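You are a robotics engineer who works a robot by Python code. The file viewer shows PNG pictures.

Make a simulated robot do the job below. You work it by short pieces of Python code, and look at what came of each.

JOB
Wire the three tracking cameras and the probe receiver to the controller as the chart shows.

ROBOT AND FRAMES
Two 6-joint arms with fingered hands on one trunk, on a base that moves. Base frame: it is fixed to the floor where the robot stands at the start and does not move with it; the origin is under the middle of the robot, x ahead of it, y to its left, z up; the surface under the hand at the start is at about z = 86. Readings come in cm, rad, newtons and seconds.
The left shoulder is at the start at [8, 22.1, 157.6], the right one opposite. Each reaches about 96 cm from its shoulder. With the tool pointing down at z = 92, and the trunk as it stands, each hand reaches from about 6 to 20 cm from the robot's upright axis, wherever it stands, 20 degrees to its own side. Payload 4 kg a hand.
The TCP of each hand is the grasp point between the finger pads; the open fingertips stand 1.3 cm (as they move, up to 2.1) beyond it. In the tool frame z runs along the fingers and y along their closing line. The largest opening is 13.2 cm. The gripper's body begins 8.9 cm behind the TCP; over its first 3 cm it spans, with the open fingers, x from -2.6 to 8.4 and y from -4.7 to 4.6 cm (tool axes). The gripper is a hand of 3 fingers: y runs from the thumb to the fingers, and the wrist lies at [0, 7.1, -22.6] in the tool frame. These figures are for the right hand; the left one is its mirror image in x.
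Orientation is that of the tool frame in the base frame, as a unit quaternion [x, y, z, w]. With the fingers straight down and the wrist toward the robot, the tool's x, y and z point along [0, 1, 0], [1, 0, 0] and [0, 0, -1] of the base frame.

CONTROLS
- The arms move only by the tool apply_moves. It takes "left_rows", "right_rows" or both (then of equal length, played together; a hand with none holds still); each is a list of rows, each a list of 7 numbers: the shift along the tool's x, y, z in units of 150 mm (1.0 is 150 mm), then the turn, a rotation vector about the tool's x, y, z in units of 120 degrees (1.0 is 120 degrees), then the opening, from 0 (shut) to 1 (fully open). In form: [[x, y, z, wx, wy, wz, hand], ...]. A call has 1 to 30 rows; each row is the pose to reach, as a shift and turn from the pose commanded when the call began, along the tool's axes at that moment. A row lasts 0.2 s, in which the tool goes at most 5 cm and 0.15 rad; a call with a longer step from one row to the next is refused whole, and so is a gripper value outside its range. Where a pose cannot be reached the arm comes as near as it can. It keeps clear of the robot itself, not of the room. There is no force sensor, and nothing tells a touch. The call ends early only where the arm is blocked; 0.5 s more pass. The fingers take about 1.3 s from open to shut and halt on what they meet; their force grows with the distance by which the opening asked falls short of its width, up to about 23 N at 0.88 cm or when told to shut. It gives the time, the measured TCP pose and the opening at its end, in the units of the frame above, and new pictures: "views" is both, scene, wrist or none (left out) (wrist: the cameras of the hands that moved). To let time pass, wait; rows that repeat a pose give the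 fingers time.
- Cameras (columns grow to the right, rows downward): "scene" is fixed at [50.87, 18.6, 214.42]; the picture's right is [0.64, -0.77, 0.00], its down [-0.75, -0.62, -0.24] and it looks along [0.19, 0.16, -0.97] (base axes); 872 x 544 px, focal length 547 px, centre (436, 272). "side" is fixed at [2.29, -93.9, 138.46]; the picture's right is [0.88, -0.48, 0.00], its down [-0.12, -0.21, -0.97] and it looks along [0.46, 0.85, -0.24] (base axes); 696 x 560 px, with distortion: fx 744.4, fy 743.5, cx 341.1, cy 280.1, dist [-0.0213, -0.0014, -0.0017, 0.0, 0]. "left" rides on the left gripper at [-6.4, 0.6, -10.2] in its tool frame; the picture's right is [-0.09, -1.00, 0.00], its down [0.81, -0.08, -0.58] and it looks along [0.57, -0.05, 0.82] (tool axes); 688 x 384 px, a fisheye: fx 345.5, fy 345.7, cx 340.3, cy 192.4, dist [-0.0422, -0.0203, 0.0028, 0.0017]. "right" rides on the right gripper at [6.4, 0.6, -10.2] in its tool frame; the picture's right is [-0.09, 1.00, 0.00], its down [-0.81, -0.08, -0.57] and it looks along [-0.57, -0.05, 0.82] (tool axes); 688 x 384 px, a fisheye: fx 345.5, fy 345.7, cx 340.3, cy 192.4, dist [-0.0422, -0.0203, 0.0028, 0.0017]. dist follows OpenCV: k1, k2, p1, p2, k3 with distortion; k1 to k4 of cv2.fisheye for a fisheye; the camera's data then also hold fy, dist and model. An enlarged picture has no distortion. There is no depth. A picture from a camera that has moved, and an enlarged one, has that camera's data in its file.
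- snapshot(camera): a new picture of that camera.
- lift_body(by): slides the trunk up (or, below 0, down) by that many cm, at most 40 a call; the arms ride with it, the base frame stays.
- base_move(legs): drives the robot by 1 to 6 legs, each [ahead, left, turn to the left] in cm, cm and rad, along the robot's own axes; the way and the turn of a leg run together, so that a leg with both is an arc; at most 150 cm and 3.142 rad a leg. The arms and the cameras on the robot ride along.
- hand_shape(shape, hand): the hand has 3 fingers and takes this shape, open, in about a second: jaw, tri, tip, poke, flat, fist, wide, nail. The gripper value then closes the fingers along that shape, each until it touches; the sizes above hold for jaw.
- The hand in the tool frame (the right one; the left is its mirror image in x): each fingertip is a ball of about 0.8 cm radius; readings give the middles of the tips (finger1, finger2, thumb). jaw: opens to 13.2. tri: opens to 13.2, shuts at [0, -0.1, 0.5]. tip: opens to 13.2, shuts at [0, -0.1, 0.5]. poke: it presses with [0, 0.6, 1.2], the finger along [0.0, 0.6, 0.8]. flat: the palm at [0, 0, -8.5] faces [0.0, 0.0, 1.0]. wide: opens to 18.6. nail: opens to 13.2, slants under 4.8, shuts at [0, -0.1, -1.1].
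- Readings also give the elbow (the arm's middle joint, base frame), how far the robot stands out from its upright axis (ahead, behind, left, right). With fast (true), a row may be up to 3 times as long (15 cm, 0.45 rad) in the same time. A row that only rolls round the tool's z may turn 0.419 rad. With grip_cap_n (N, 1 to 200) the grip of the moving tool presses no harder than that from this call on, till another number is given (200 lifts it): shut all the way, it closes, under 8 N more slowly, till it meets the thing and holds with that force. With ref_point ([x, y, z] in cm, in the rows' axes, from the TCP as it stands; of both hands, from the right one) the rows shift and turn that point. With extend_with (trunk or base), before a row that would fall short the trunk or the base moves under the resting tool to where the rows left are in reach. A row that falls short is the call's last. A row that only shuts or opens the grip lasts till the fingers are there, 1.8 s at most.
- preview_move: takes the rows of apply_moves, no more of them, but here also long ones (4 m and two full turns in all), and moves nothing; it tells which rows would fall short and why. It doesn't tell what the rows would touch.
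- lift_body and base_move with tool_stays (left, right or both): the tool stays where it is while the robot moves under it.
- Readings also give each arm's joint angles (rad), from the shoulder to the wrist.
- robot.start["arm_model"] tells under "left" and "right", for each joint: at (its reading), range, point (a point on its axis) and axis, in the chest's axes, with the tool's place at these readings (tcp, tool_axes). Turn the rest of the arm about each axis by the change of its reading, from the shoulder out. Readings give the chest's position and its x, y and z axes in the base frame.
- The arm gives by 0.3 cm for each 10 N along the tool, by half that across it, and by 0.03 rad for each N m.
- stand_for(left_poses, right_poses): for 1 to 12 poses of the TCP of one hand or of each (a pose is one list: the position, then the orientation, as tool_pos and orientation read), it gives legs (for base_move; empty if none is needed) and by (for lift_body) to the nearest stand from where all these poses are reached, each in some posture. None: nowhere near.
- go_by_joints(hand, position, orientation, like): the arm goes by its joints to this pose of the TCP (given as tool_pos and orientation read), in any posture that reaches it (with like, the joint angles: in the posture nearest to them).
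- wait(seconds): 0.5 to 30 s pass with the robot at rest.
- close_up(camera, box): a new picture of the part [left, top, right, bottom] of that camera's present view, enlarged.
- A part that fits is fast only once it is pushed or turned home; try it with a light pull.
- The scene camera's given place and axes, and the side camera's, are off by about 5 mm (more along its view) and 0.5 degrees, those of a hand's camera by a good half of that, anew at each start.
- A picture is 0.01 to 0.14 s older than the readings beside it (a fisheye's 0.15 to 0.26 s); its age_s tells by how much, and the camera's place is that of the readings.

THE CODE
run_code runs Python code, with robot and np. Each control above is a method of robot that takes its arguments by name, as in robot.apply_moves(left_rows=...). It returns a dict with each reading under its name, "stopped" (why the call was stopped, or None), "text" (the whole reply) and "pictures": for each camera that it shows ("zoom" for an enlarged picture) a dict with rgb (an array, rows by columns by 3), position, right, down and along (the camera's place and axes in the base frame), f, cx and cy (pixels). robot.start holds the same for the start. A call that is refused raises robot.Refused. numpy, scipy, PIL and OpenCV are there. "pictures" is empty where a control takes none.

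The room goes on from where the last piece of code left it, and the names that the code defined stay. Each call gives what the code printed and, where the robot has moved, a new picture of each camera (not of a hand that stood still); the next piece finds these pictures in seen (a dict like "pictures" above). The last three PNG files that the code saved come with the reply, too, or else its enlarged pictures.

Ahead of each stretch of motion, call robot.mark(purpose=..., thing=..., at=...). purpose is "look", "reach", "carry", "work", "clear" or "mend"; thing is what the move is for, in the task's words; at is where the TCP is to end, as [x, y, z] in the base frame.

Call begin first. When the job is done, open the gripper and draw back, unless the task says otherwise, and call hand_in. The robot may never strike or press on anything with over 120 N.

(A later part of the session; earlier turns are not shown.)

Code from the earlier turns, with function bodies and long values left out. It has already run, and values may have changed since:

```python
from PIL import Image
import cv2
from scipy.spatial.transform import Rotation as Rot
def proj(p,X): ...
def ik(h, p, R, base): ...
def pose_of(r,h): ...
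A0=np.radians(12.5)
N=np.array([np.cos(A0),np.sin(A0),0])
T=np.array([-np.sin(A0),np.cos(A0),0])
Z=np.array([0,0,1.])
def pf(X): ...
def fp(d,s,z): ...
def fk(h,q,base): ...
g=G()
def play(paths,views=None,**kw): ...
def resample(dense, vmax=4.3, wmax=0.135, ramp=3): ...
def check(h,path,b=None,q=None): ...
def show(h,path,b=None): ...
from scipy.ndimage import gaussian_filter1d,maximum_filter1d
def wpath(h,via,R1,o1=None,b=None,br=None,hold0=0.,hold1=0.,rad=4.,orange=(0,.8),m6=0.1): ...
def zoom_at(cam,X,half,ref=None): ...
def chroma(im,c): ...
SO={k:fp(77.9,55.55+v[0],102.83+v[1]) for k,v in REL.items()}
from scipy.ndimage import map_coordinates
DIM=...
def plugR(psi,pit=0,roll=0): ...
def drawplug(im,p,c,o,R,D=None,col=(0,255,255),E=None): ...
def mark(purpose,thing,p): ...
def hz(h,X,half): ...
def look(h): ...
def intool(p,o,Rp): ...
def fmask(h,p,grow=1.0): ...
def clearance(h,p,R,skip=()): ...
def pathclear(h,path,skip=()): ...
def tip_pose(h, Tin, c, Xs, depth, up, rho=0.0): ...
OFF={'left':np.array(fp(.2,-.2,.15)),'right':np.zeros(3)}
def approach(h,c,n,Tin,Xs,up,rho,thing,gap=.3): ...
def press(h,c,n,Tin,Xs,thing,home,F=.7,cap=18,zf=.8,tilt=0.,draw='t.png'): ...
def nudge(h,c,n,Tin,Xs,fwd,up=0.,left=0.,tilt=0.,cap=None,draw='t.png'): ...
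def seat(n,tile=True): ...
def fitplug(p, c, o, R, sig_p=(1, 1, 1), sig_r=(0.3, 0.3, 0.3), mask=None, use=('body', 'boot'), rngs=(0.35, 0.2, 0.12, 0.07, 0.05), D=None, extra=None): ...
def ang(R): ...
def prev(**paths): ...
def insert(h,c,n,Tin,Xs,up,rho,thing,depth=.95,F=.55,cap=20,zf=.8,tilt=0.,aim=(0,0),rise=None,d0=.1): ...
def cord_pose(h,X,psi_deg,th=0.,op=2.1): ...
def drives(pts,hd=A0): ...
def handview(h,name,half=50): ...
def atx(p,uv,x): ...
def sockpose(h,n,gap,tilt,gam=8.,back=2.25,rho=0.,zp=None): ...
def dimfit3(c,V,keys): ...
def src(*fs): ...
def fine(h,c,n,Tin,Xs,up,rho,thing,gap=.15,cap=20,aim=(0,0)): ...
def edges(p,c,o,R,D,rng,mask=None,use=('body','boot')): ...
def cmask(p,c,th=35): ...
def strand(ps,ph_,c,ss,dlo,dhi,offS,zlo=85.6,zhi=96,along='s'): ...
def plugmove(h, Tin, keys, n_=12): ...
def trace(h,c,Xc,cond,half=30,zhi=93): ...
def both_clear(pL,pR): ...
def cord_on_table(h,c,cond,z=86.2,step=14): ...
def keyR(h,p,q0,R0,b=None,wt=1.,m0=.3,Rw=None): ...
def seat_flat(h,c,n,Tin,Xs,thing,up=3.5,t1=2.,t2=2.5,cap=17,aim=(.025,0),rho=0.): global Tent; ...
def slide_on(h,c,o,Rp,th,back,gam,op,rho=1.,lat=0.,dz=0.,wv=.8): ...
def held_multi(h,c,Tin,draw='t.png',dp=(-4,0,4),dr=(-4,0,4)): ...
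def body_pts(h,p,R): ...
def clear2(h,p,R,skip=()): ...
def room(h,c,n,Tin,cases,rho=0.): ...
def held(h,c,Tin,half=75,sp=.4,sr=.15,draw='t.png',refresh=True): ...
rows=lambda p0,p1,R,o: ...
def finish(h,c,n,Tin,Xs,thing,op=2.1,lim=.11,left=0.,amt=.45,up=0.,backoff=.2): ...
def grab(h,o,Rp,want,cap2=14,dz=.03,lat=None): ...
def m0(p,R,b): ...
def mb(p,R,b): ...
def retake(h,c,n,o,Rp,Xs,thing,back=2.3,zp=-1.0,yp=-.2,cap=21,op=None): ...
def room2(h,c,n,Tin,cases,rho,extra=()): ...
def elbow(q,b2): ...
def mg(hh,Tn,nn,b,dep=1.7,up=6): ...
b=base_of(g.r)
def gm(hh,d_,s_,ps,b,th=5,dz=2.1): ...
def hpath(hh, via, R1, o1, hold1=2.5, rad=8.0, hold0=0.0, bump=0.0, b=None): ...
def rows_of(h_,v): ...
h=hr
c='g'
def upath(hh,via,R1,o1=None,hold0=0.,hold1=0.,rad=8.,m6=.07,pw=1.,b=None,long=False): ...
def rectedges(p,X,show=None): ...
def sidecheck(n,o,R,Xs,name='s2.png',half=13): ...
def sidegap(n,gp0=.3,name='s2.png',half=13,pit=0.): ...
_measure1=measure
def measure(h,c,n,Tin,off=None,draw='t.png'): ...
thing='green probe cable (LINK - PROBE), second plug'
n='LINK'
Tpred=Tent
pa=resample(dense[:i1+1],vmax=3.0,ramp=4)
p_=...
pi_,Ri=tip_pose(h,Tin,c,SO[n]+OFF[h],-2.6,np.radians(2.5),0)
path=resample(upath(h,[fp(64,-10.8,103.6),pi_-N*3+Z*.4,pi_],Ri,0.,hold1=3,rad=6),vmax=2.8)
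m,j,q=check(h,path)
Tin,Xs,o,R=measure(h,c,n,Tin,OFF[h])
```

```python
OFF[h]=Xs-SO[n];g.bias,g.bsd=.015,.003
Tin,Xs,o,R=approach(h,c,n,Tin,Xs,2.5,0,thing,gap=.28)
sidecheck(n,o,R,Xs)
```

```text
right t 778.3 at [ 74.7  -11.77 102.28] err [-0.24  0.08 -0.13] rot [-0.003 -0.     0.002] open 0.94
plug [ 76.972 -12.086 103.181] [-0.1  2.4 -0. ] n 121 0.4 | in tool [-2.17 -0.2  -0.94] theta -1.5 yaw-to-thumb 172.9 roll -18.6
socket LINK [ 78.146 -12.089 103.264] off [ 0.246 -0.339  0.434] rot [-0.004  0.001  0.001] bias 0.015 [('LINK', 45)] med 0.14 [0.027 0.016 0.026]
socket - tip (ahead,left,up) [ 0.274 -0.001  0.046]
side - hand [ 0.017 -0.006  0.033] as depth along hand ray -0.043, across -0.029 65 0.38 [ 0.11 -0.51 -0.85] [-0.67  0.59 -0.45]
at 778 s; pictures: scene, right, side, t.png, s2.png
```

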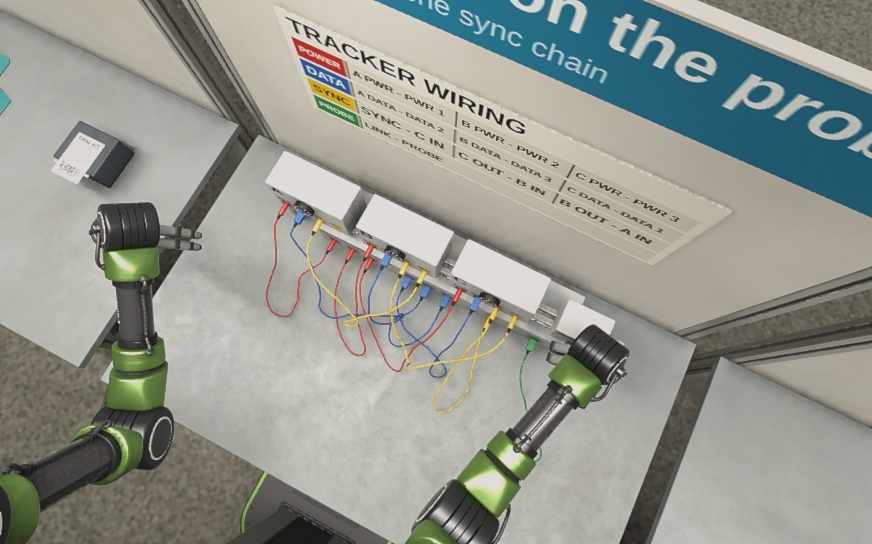

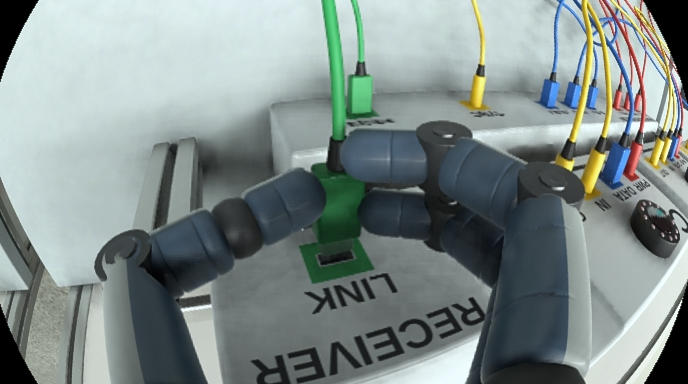

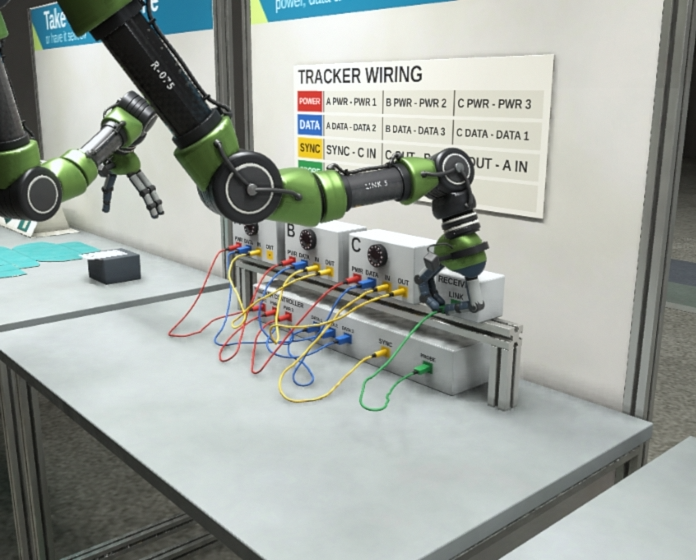

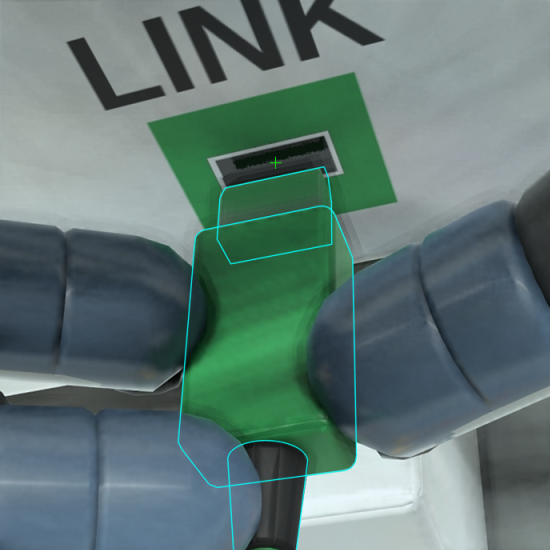

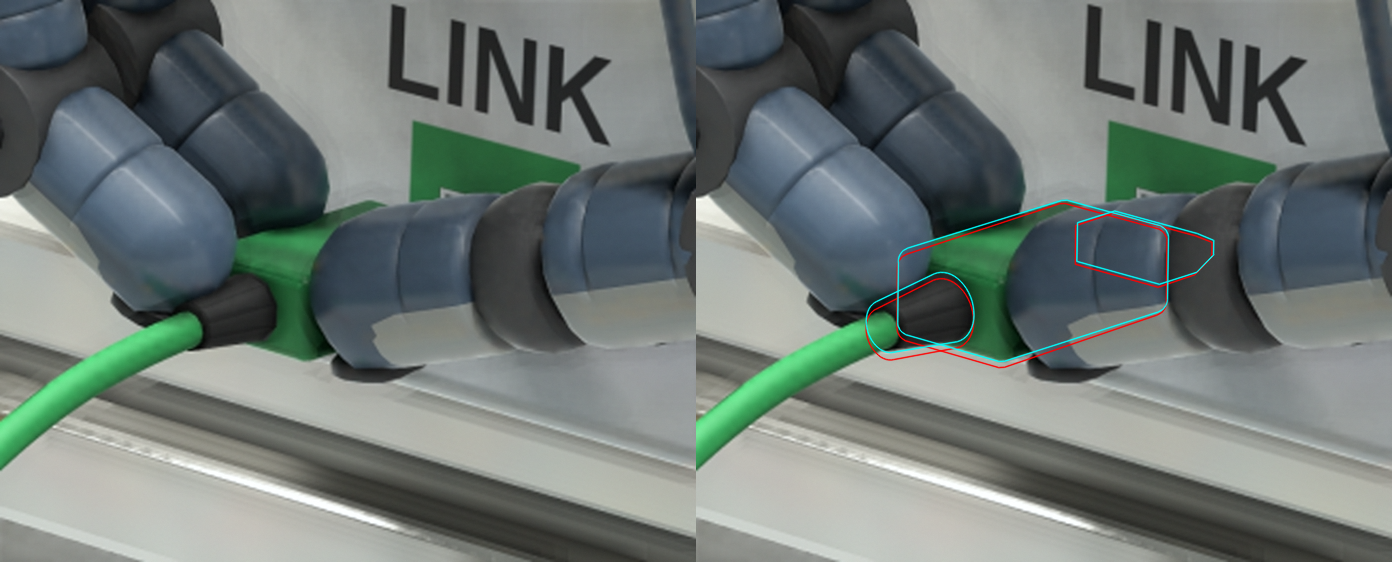

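```python
OFF[h]=Xs-SO[n];Tent=Tin;g.nopin=True
Tin,Xs,o,R=insert(h,c,n,Tin,Xs,3.,0,thing,depth=.62,F=.45,cap=17,tilt=2,aim=(0.005,-.015))
```

```text
right t 780.0 at [ 75.59 -11.84 102.42] err [-0.6   0.02 -0.22] rot [0.002 0.005 0.   ] open 0.94
[[1.21, 1.01, -1.22], [-1.16, 1.23, -1.16], [-0.03, -1.14, -1.37]]
side: socket - face [0.565 0.008 0.04 ] [ 0.4  2.5 -1.3] 54 0.45
plug [ 76.973 -12.165 104.084] [ 2.6  7.6 -0. ] 70 1.03 in tool [-1.67  0.03 -1.5 ] gap by readings 1.17
gap on the axis 0.565
at 780 s; pictures: scene, right, side, s2.png, t.png
```

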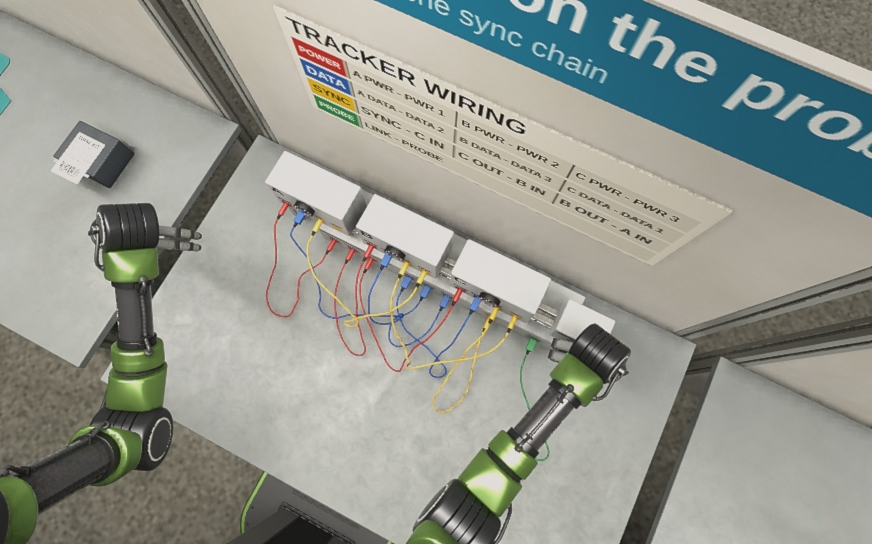

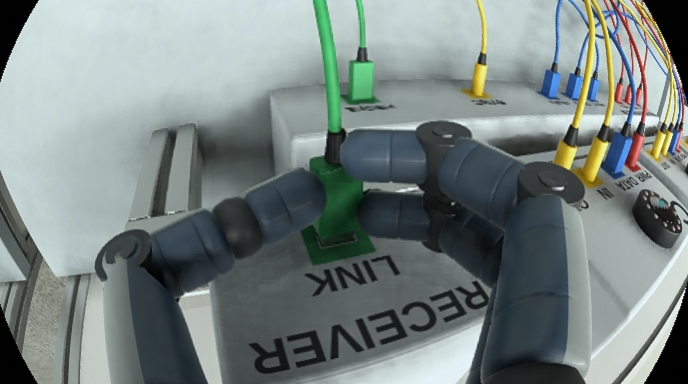

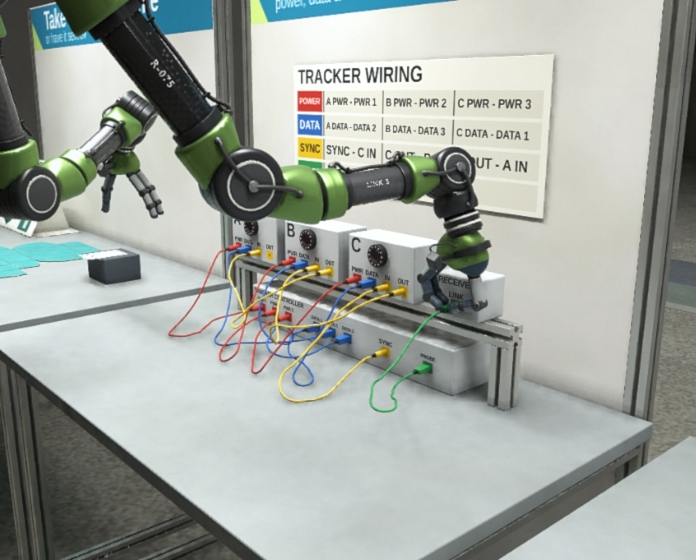

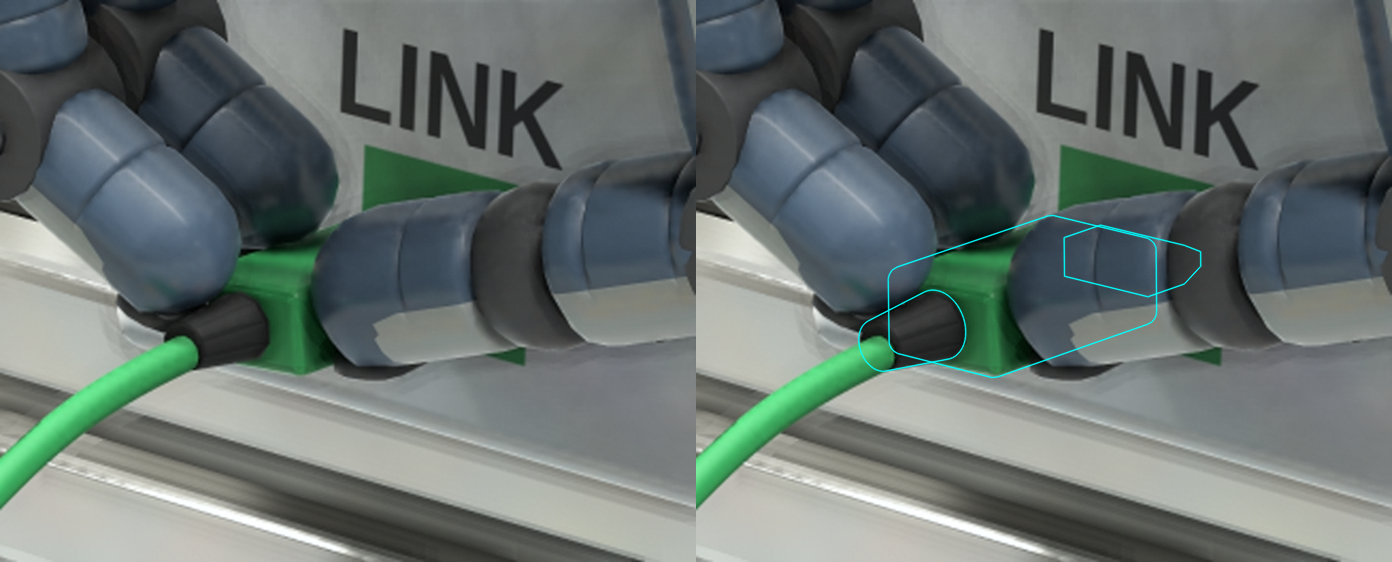

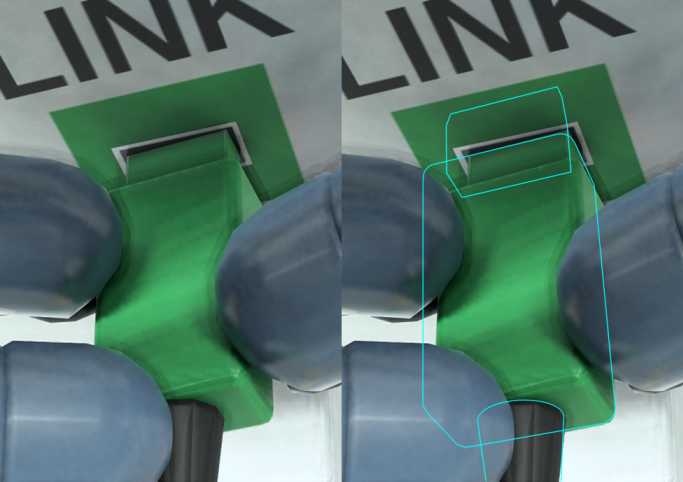

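```python
def measure(h,c,n,Tin,off=None,draw='t.png'):
    if not(g.nopin and c=='g'): return _measure1(h,c,n,Tin,off,draw)
    look(h);t,Rt=g.last[h]['_tool'];o=t+Rt@Tin[0];X0=SO[n]+OFF[h]
    g.gp=sidegap(n,float(np.clip((X0-o)@N+.1,.05,.8)));o=X0-N*g.gp;Rp=plugR(A0,.03);pz=hz(h,o-Rp[:,0]*1.2,75);mk=fmask(h,pz)
    fits=[fitplug(pz,c,o+N*x+T*y,Rp,sig_p=(.15,)*3,sig_r=(.03,.04,.03),mask=mk,rngs=(.14,.1,.07,.05)) for x in(-.15,0,.15) for y in(-.1,.1)]
    o,Rp,inf=min(fits,key=lambda f_:(f_[2]['med']+.1)/f_[2]['n']);Xs=o+N*g.gp
    Tn=intool(pz,o,Rp);print('plug',pf(o).round(3),ang(Rp),inf['n'],inf['med'],'in tool',Tn[0].round(2),Rot.from_matrix(Tn[1]).as_euler('xyz',degrees=True).round(1),'gap by readings %.2f'%((X0-o)@N))
    if draw:
        pz=hz(h,o-Rp[:,0]*.9,70);im=drawplug(pz['rgb'].copy(),pz,c,o,Rp)
        Image.fromarray(cv2.resize(np.hstack([pz['rgb'][::-1,::-1][:,100:-100],im[::-1,::-1][:,100:-100]]),None,fx=.7,fy=.7,interpolation=cv2.INTER_AREA)).save(draw)
    return Tn,Xs,o,Rp
Tin,Xs,o,R=measure(h,c,n,Tent);p,Rt=pose_of(g.r,h);print(clearance(h,p-OFF[h],Rt),g.free,pf(g.cmd[h][0]))
```

```text
side: socket - face [0.555 0.005 0.04 ] [ 0.3  2.6 -1.2] 54 0.46
plug [ 77.355 -12.065 103.312] [ 1.4  3.  -2.4] 64 0.51 in tool [-2.   -0.17 -0.73] [ 159.     0.3 -174.3] gap by readings 0.79
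{'dev': 0.78, 'lens': 12.18, 'plugs': 8.75, 'table': 15.81} (array([ 76.647,   4.848, 102.419]), 0.62) [ 76.186 -11.863 102.635]
at 780 s; pictures: s2.png, t.png
```

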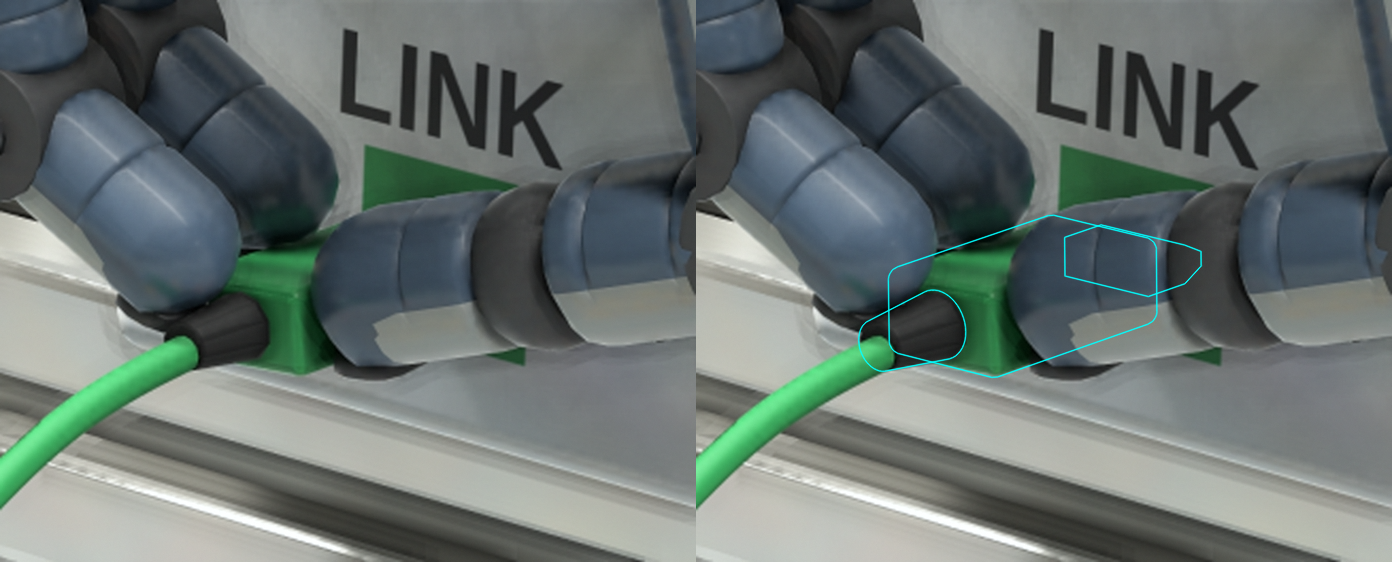

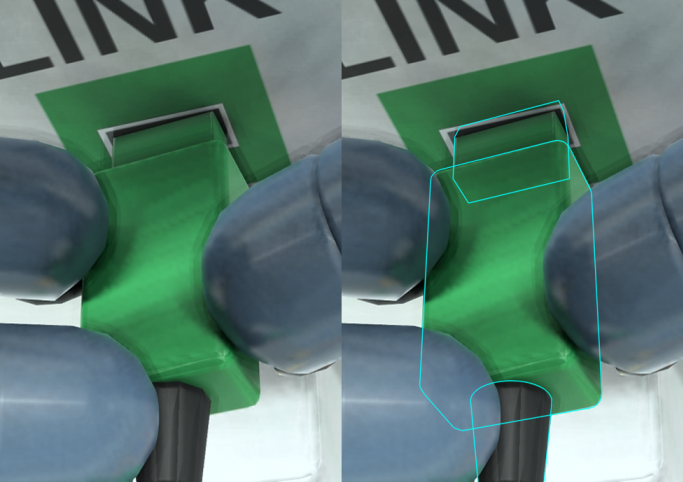

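```python
Tin,Xs,o,R=press(h,c,n,Tin,Xs,thing,DIM[c]['pl']+.36,F=.9,cap=22,tilt=2.,zf=.5)
p,Rt=pose_of(g.r,h);print(clearance(h,p-OFF[h],Rt))
```

```text
right t 781.6 at [ 76.24 -11.97 102.48] err [-0.9  -0.11 -0.22] rot [-0.001  0.012 -0.004] open 0.81
[[1.18, 1.07, -1.1], [-1.19, 1.36, -1.02], [-0.03, -1.05, -1.45]]
side: socket - face [-0.037 -0.     0.009] [ 0.1  2.3 -0.9] 51 0.38
plug [ 78.023 -12.06  103.246] [ 1.2  2.4 -3. ] 85 0.32 in tool [-1.92 -0.16 -0.58] [ 158.5   -1.8 -173.4] gap by readings 0.12
{'dev': 0.18, 'lens': 12.27, 'plugs': 8.89, 'table': 15.88}
at 782 s; pictures: scene, right, side, s2.png, t.png
```

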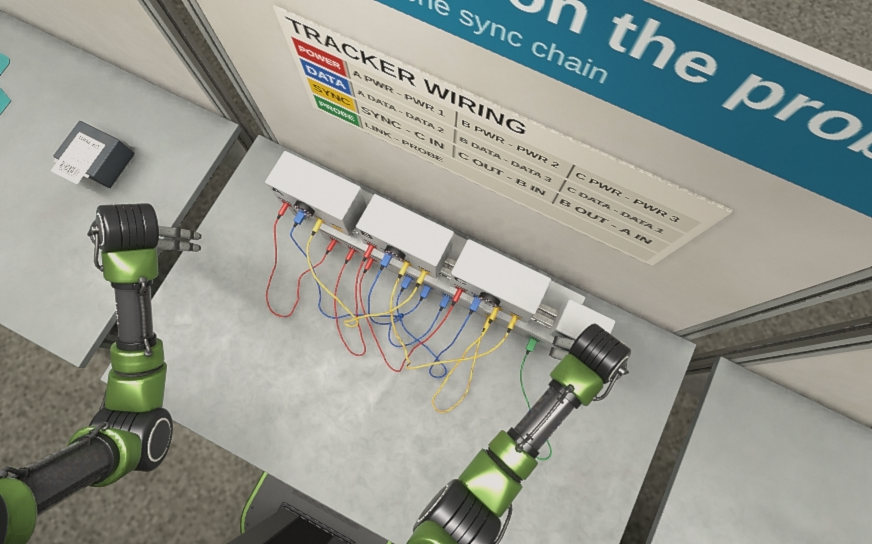

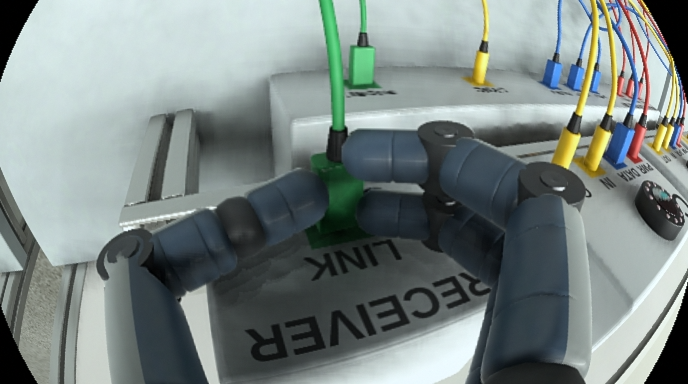

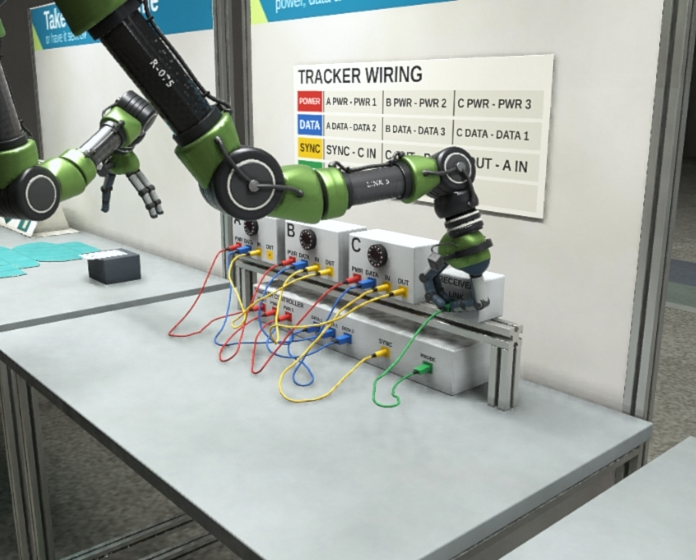

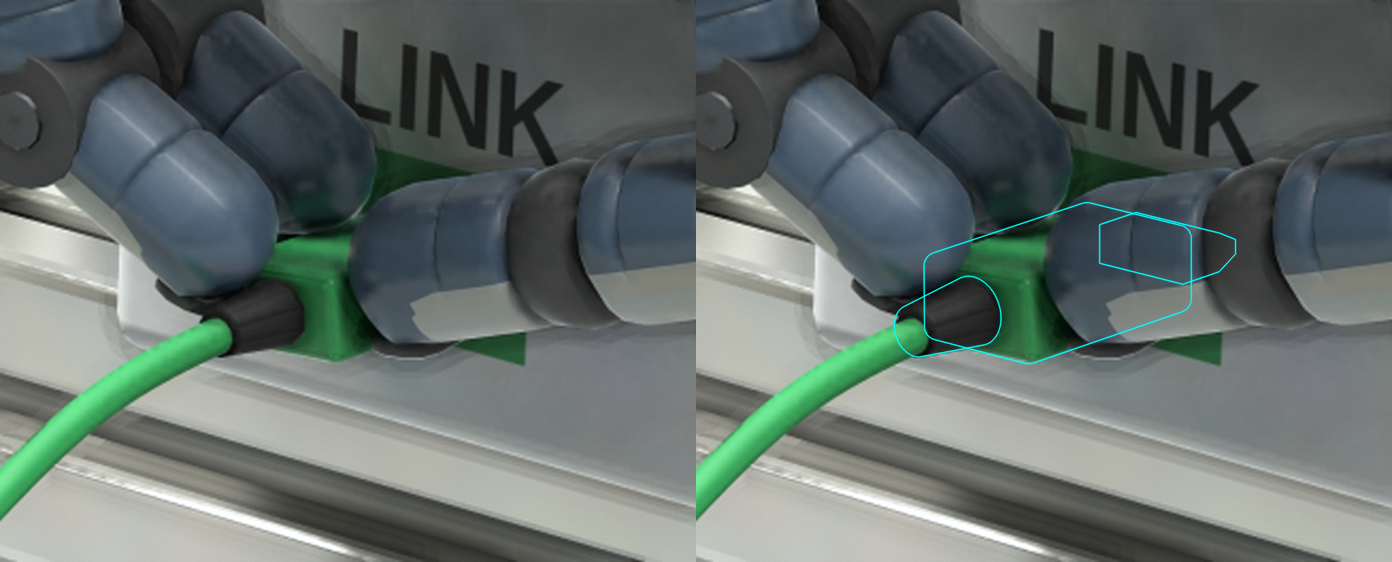

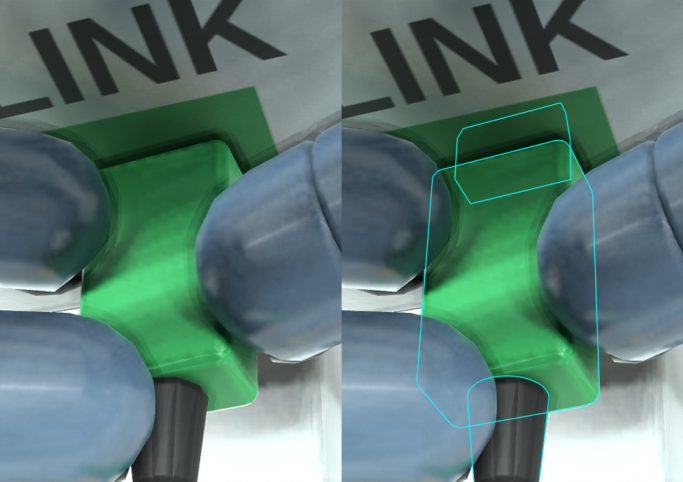

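```python
def handgap(o,R):
    pz=hz(h,o,45);ch=cv2.GaussianBlur(chroma(pz['rgb'],'g'),(0,0),1.2);gs=np.linspace(-.25,.5,151);out=[]
    for pts in([o+T*x+Z*1.017 for x in np.linspace(-1.05,.8,12)],):
        v=np.array([map_coordinates(ch,proj(pz,np.array(pts)+N*g_)[:,::-1].T,order=1).mean() for g_ in gs]);gr=np.abs(gaussian_filter1d(v,3,order=1));out.append(round(gs[np.argmax(gr)],3))
    print('gap from the patch edge',out)
handgap(o,R)
```

```text
gap from the patch edge [np.float64(0.045)]
at 782 s; pictures: 3000_zoom.png
```

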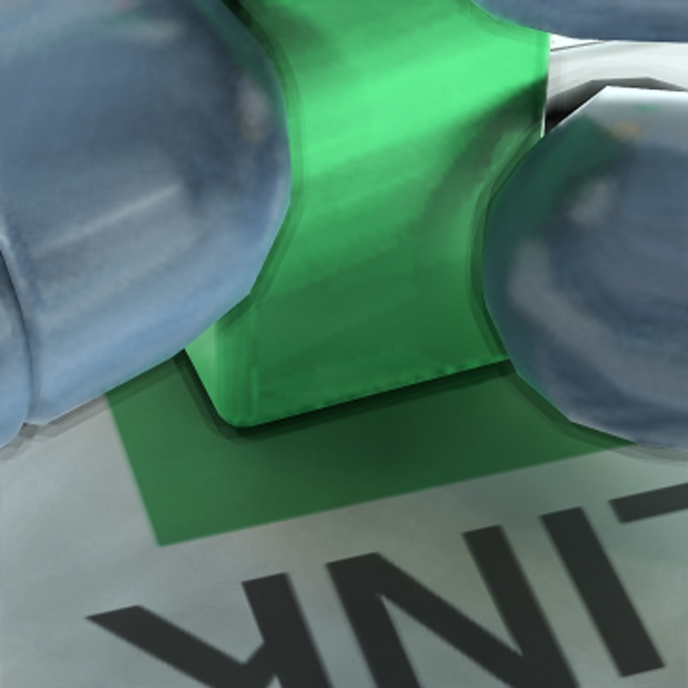

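```python
Tin,Xs,o,R=nudge(h,c,n,Tin,Xs,.22,up=.03,left=.03,cap=22);handgap(o,R)
```

```text
right t 782.4 at [ 76.25 -11.98 102.49] err [-1.11 -0.14 -0.24] rot [-0.003  0.012 -0.003] open 0.81
[[1.18, 1.07, -1.1], [-1.19, 1.36, -1.02], [-0.03, -1.05, -1.45]]
side: socket - face [-0.023  0.001  0.008] [ 0.2  2.1 -1.1] 53 0.44
plug [ 78.03  -12.052 103.25 ] [ 1.1  2.3 -3. ] 76 0.37 in tool [-1.92 -0.15 -0.57] [ 158.5   -1.8 -173.4] gap by readings 0.12
gap from the patch edge [np.float64(0.035)]
at 782 s; pictures: scene, side, s2.png, t.png
```

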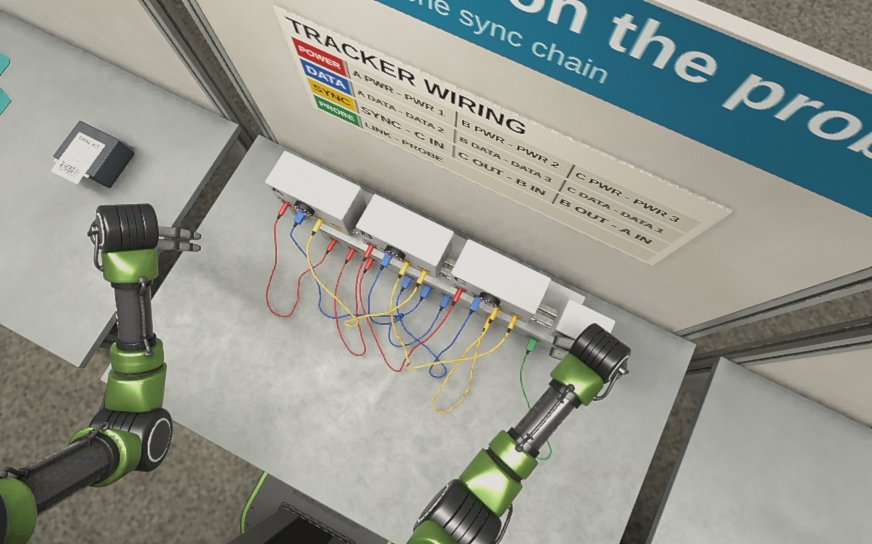

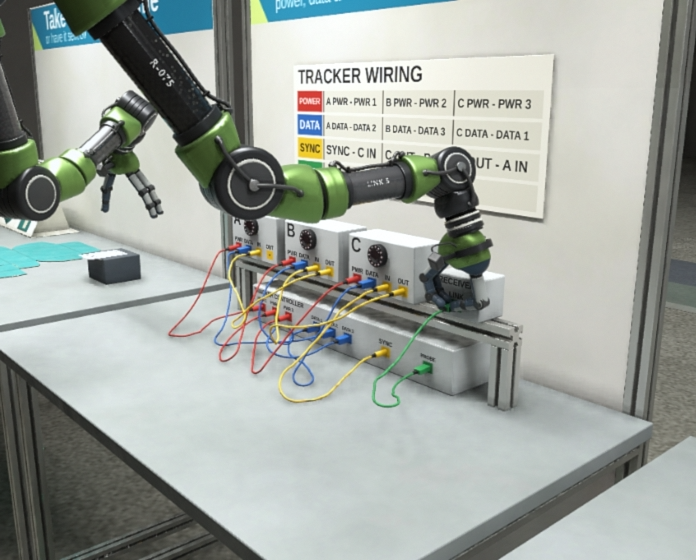

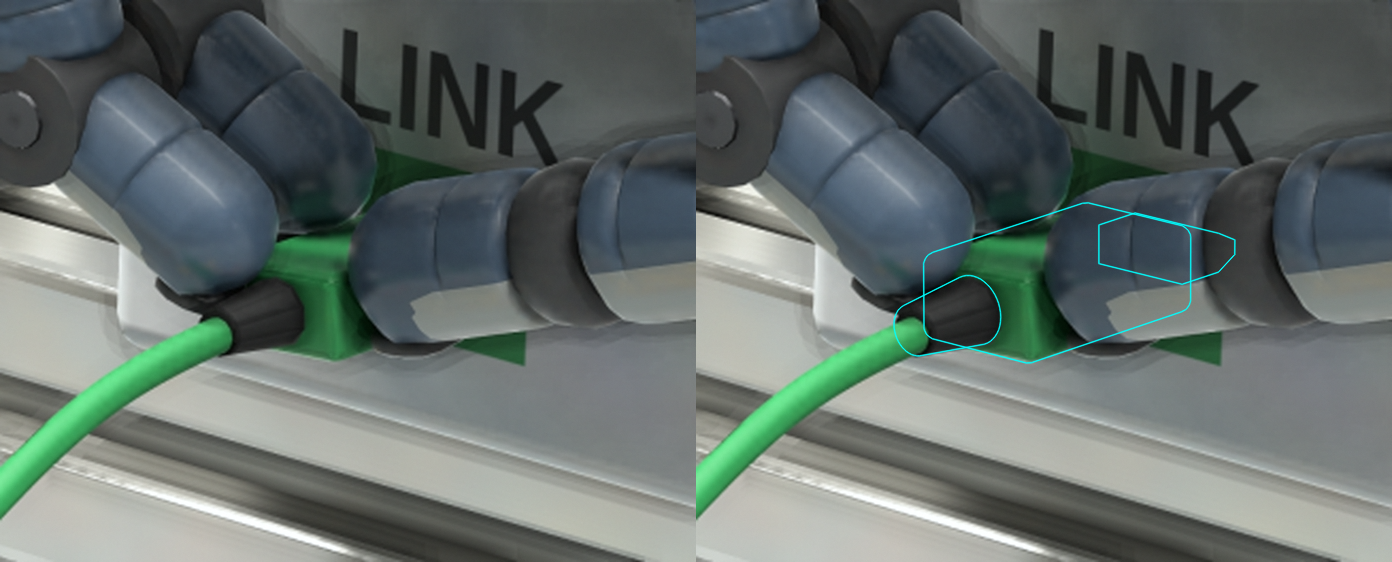

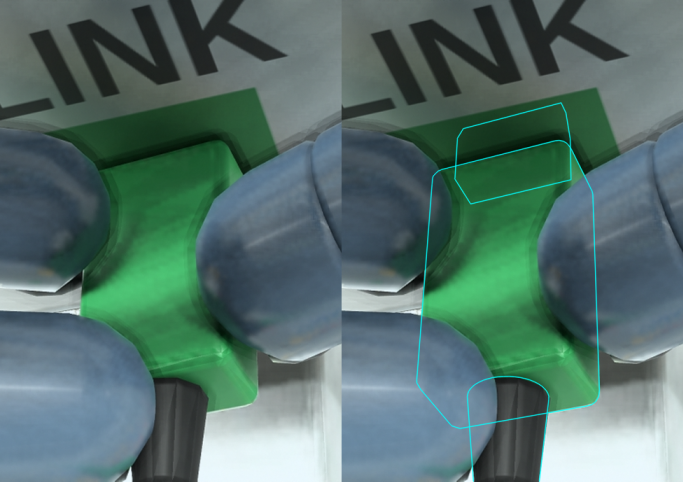

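```python
Tin,Xs,o,R=finish(h,c,n,Tin,Xs,thing,op=2.6,lim=.11,amt=.45);handgap(o,R)
```

```text
right t 783.4 at [ 76.14 -11.92 102.37] err [ 0.03 -0.07  0.18] rot [-0.006  0.    -0.003] open 0.84
side: socket - face [0.003 0.002 0.021] [ 0.3  4.  -0.8] 51 0.33
plug [ 78.059 -12.004 103.174] [ 1.3  3.6 -3.1] 82 0.3 in tool [-1.91 -0.14 -0.63] [ 158.4   -1.3 -173.5] gap by readings 0.09
gap on the axis 0.003
right t 784.9 at [ 76.11 -11.85 102.25] err [-0.05  0.   -0.12] rot [-0.002 -0.003  0.001] open 2.63
side: socket - face [0.032 0.006 0.027] [ 0.2  2.5 -2. ] 111 0.32
plug [ 77.943 -11.984 103.057] [ 0.6  3.1 -1.7] 177 0.21 in tool [-1.94 -0.16 -0.83] [ 159.7   -1.5 -172.6] gap by readings 0.20
gap on the axis 0.032
['PWR1', 'APWR', 'SYNC', 'CIN', 'DATA1', 'CDATA', 'DATA2', 'ADATA', 'DATA3', 'BDATA', 'PWR3', 'CPWR', 'PWR2', 'BPWR', 'BIN', 'COUT', 'BOUT', 'AIN', 'PROBE', 'LINK']
gap from the patch edge [np.float64(0.07)]
at 785 s; pictures: scene, right, side, s2.png, t.png
```

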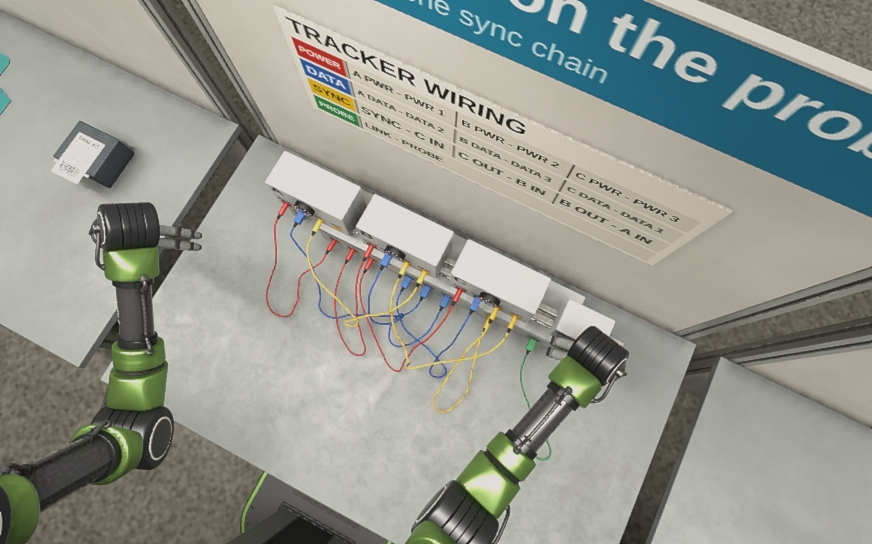

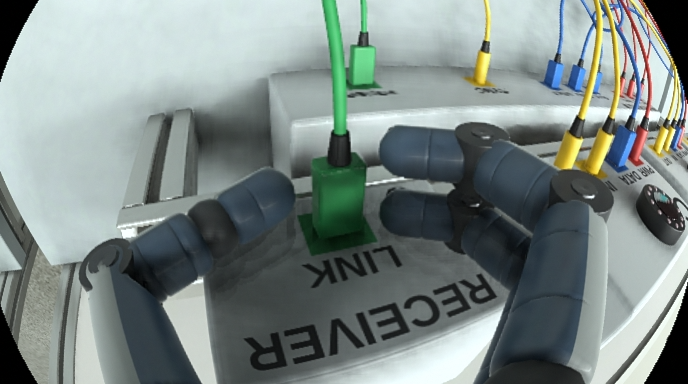

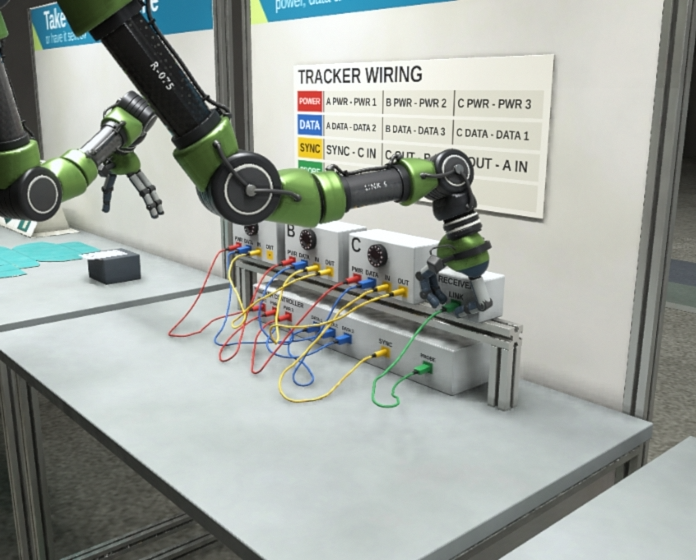

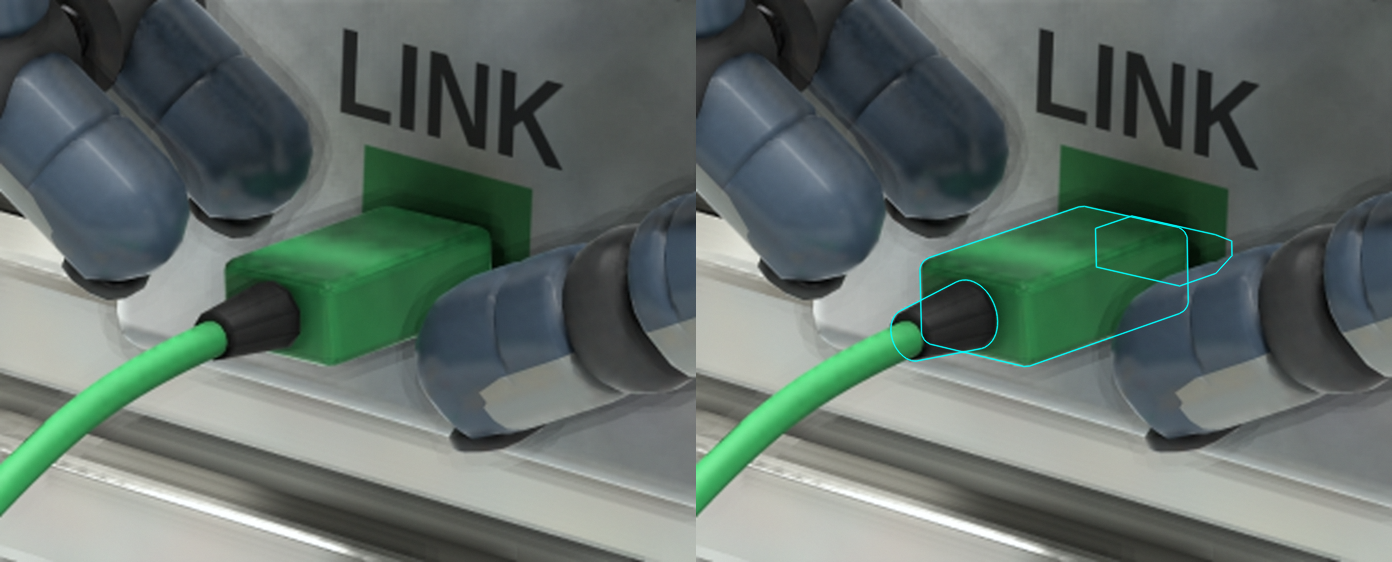

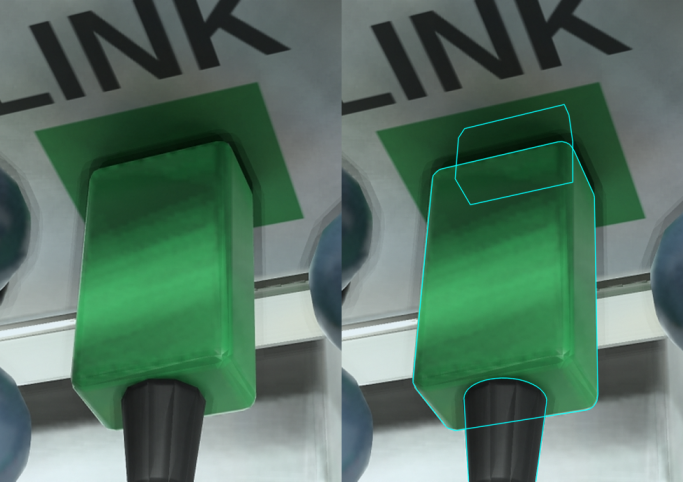

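```python
g.nopin=False
p0,R0=g.cmd[h];up_=-R0[:,2]
pe,Re=fk(h,np.array([.62,.22,0,2.0,-.3,-1.75,-2.0]),b);print(pf(pe),np.degrees(np.arccos(-Re[2,2])))
path=resample(wpath(h,[p0+up_*1.4-N*.5,p0+up_*2.8-N*3,fp(67,-16,109),pe],Re,1.0,br=0,hold0=5,orange=(.3,1.)),vmax=3.2);show(h,path);print(pathclear(h,path,('LINK',)))
print([(pf(k[0]).round(1).tolist(),round(k[2]*13.2,1)) for k in path]);prev(right=path)
```

```text
[ 61.287 -24.969 117.122] 23.637716292247
right 11 rows; min margin 0.25 jump 0.13 q end [ 0.62  0.22  0.    2.   -0.3  -1.75 -2.  ] tilt max 24 zmin 103.2
{'dev': 0.47, 'lens': 12.82, 'plugs': 9.65, 'table': 17.02}
[([75.7, -12.1, 103.2], 2.6), ([74.3, -12.5, 104.3], 2.6), ([71.9, -13.3, 105.7], 2.6), ([69.7, -14.5, 107.2], 3.2), ([67.8, -15.9, 108.7], 4.9), ([66.2, -17.5, 110.3], 6.5), ([64.9, -19.3, 112.0], 8.2), ([63.7, -21.2, 113.7], 9.9), ([62.5, -23.1, 115.4], 11.5), ([61.7, -24.3, 116.6], 12.6), ([61.3, -25.0, 117.1], 13.2)]
every row is in reach
right fingertips at the last pose, as now bent (base frame): [[63.6, -9.3, 118.2], [65.8, -9.4, 118.9], [64.9, -13.5, 117.6]]
at 785 s; pictures: scene, side
```

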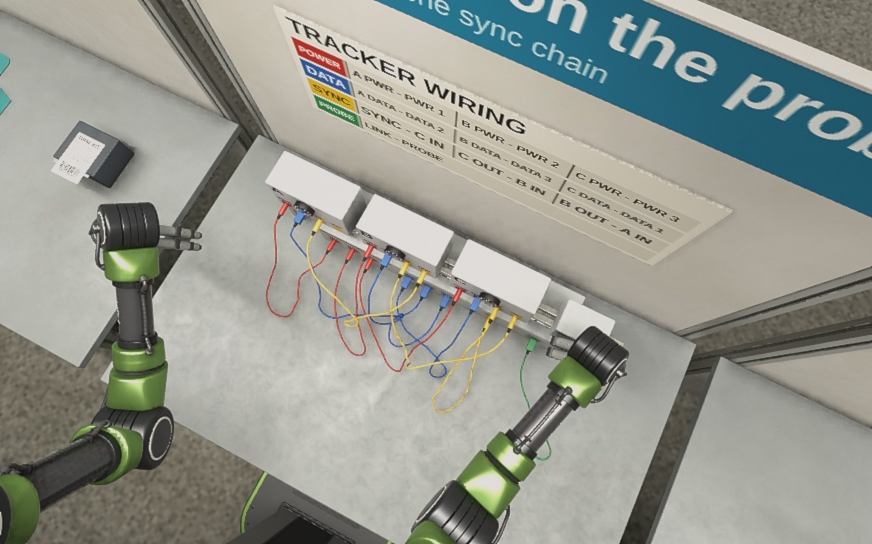

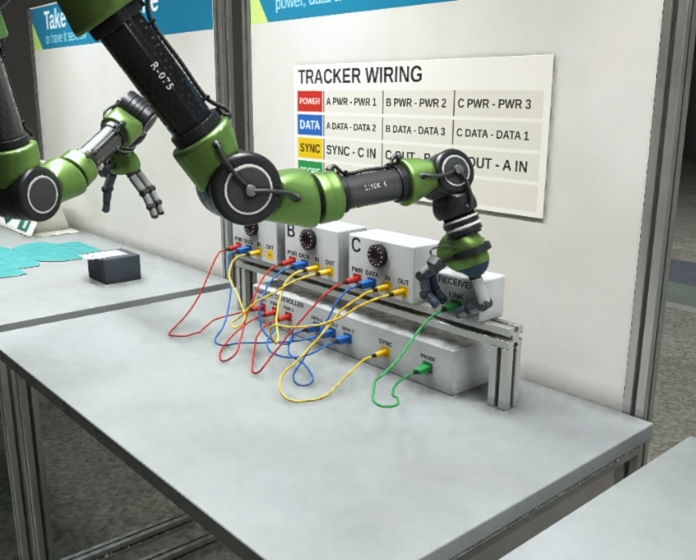

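```python
order=['APWR','ADATA','AIN','BPWR','BDATA','BIN','BOUT','CPWR','CDATA','CIN','COUT','LINK','PWR1','PWR2','PWR3','DATA1','DATA2','DATA3','SYNC','PROBE']
g.nopin=True;ims=[]
for k in order:
    im=seat(k);cv2.putText(im,k,(5,22),0,.7,(0,0,0),2);ims.append(im)
g.nopin=False
Image.fromarray(np.vstack([np.hstack(ims[i:i+4]) for i in(0,4,8)])).save('s.png')
Image.fromarray(np.vstack([np.hstack(ims[i:i+4]) for i in(12,16)])).save('s2.png')
```

```text
APWR gap 0.017 [-0.4  3.7  0. ] 142 0.15
ADATA gap 0.065 [-1.2  1.9  0.4] 166 0.36
AIN gap -0.044 [ 0.9  0.6 -0. ] 130 0.22
BPWR gap -0.001 [-0.3  4.2  0. ] 145 0.14
BDATA gap 0.040 [-0.7  1.9  0.2] 173 0.19
BIN gap -0.018 [-0.   0.8  0. ] 123 0.21
BOUT gap -0.018 [ 0.4  0.9 -0. ] 118 0.25
CPWR gap -0.027 [-0.2  3.   0. ] 147 0.14
CDATA gap 0.091 [-2.2  2.   0.4] 171 0.23
CIN gap -0.022 [-0.1  0.8  0. ] 133 0.23
COUT gap -0.036 [ 0.1  1.  -0. ] 123 0.15
LINK gap 0.024 [ 0.3  2.5 -2.2] 108 0.26
PWR1 gap 0.063 [-1.4  0.4  0. ] 131 0.2
PWR2 gap -0.000 [ 0.1  3.1 -0. ] 156 0.17
PWR3 gap -0.006 [ 0.3  2.7 -0. ] 140 0.22
DATA1 gap 0.046 [-1.6  1.2  0.5] 141 0.32
DATA2 gap 0.063 [-1.3  0.7 -0.2] 124 0.31
DATA3 gap 0.001 [-0.5  1.5  0.7] 172 0.19
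SYNC gap -0.050 [-0.   0.8  0. ] 139 0.27
PROBE gap 0.083 [ 0.1  2.7 -0.7] 162 0.22
at 785 s; pictures: s.png, s2.png
```

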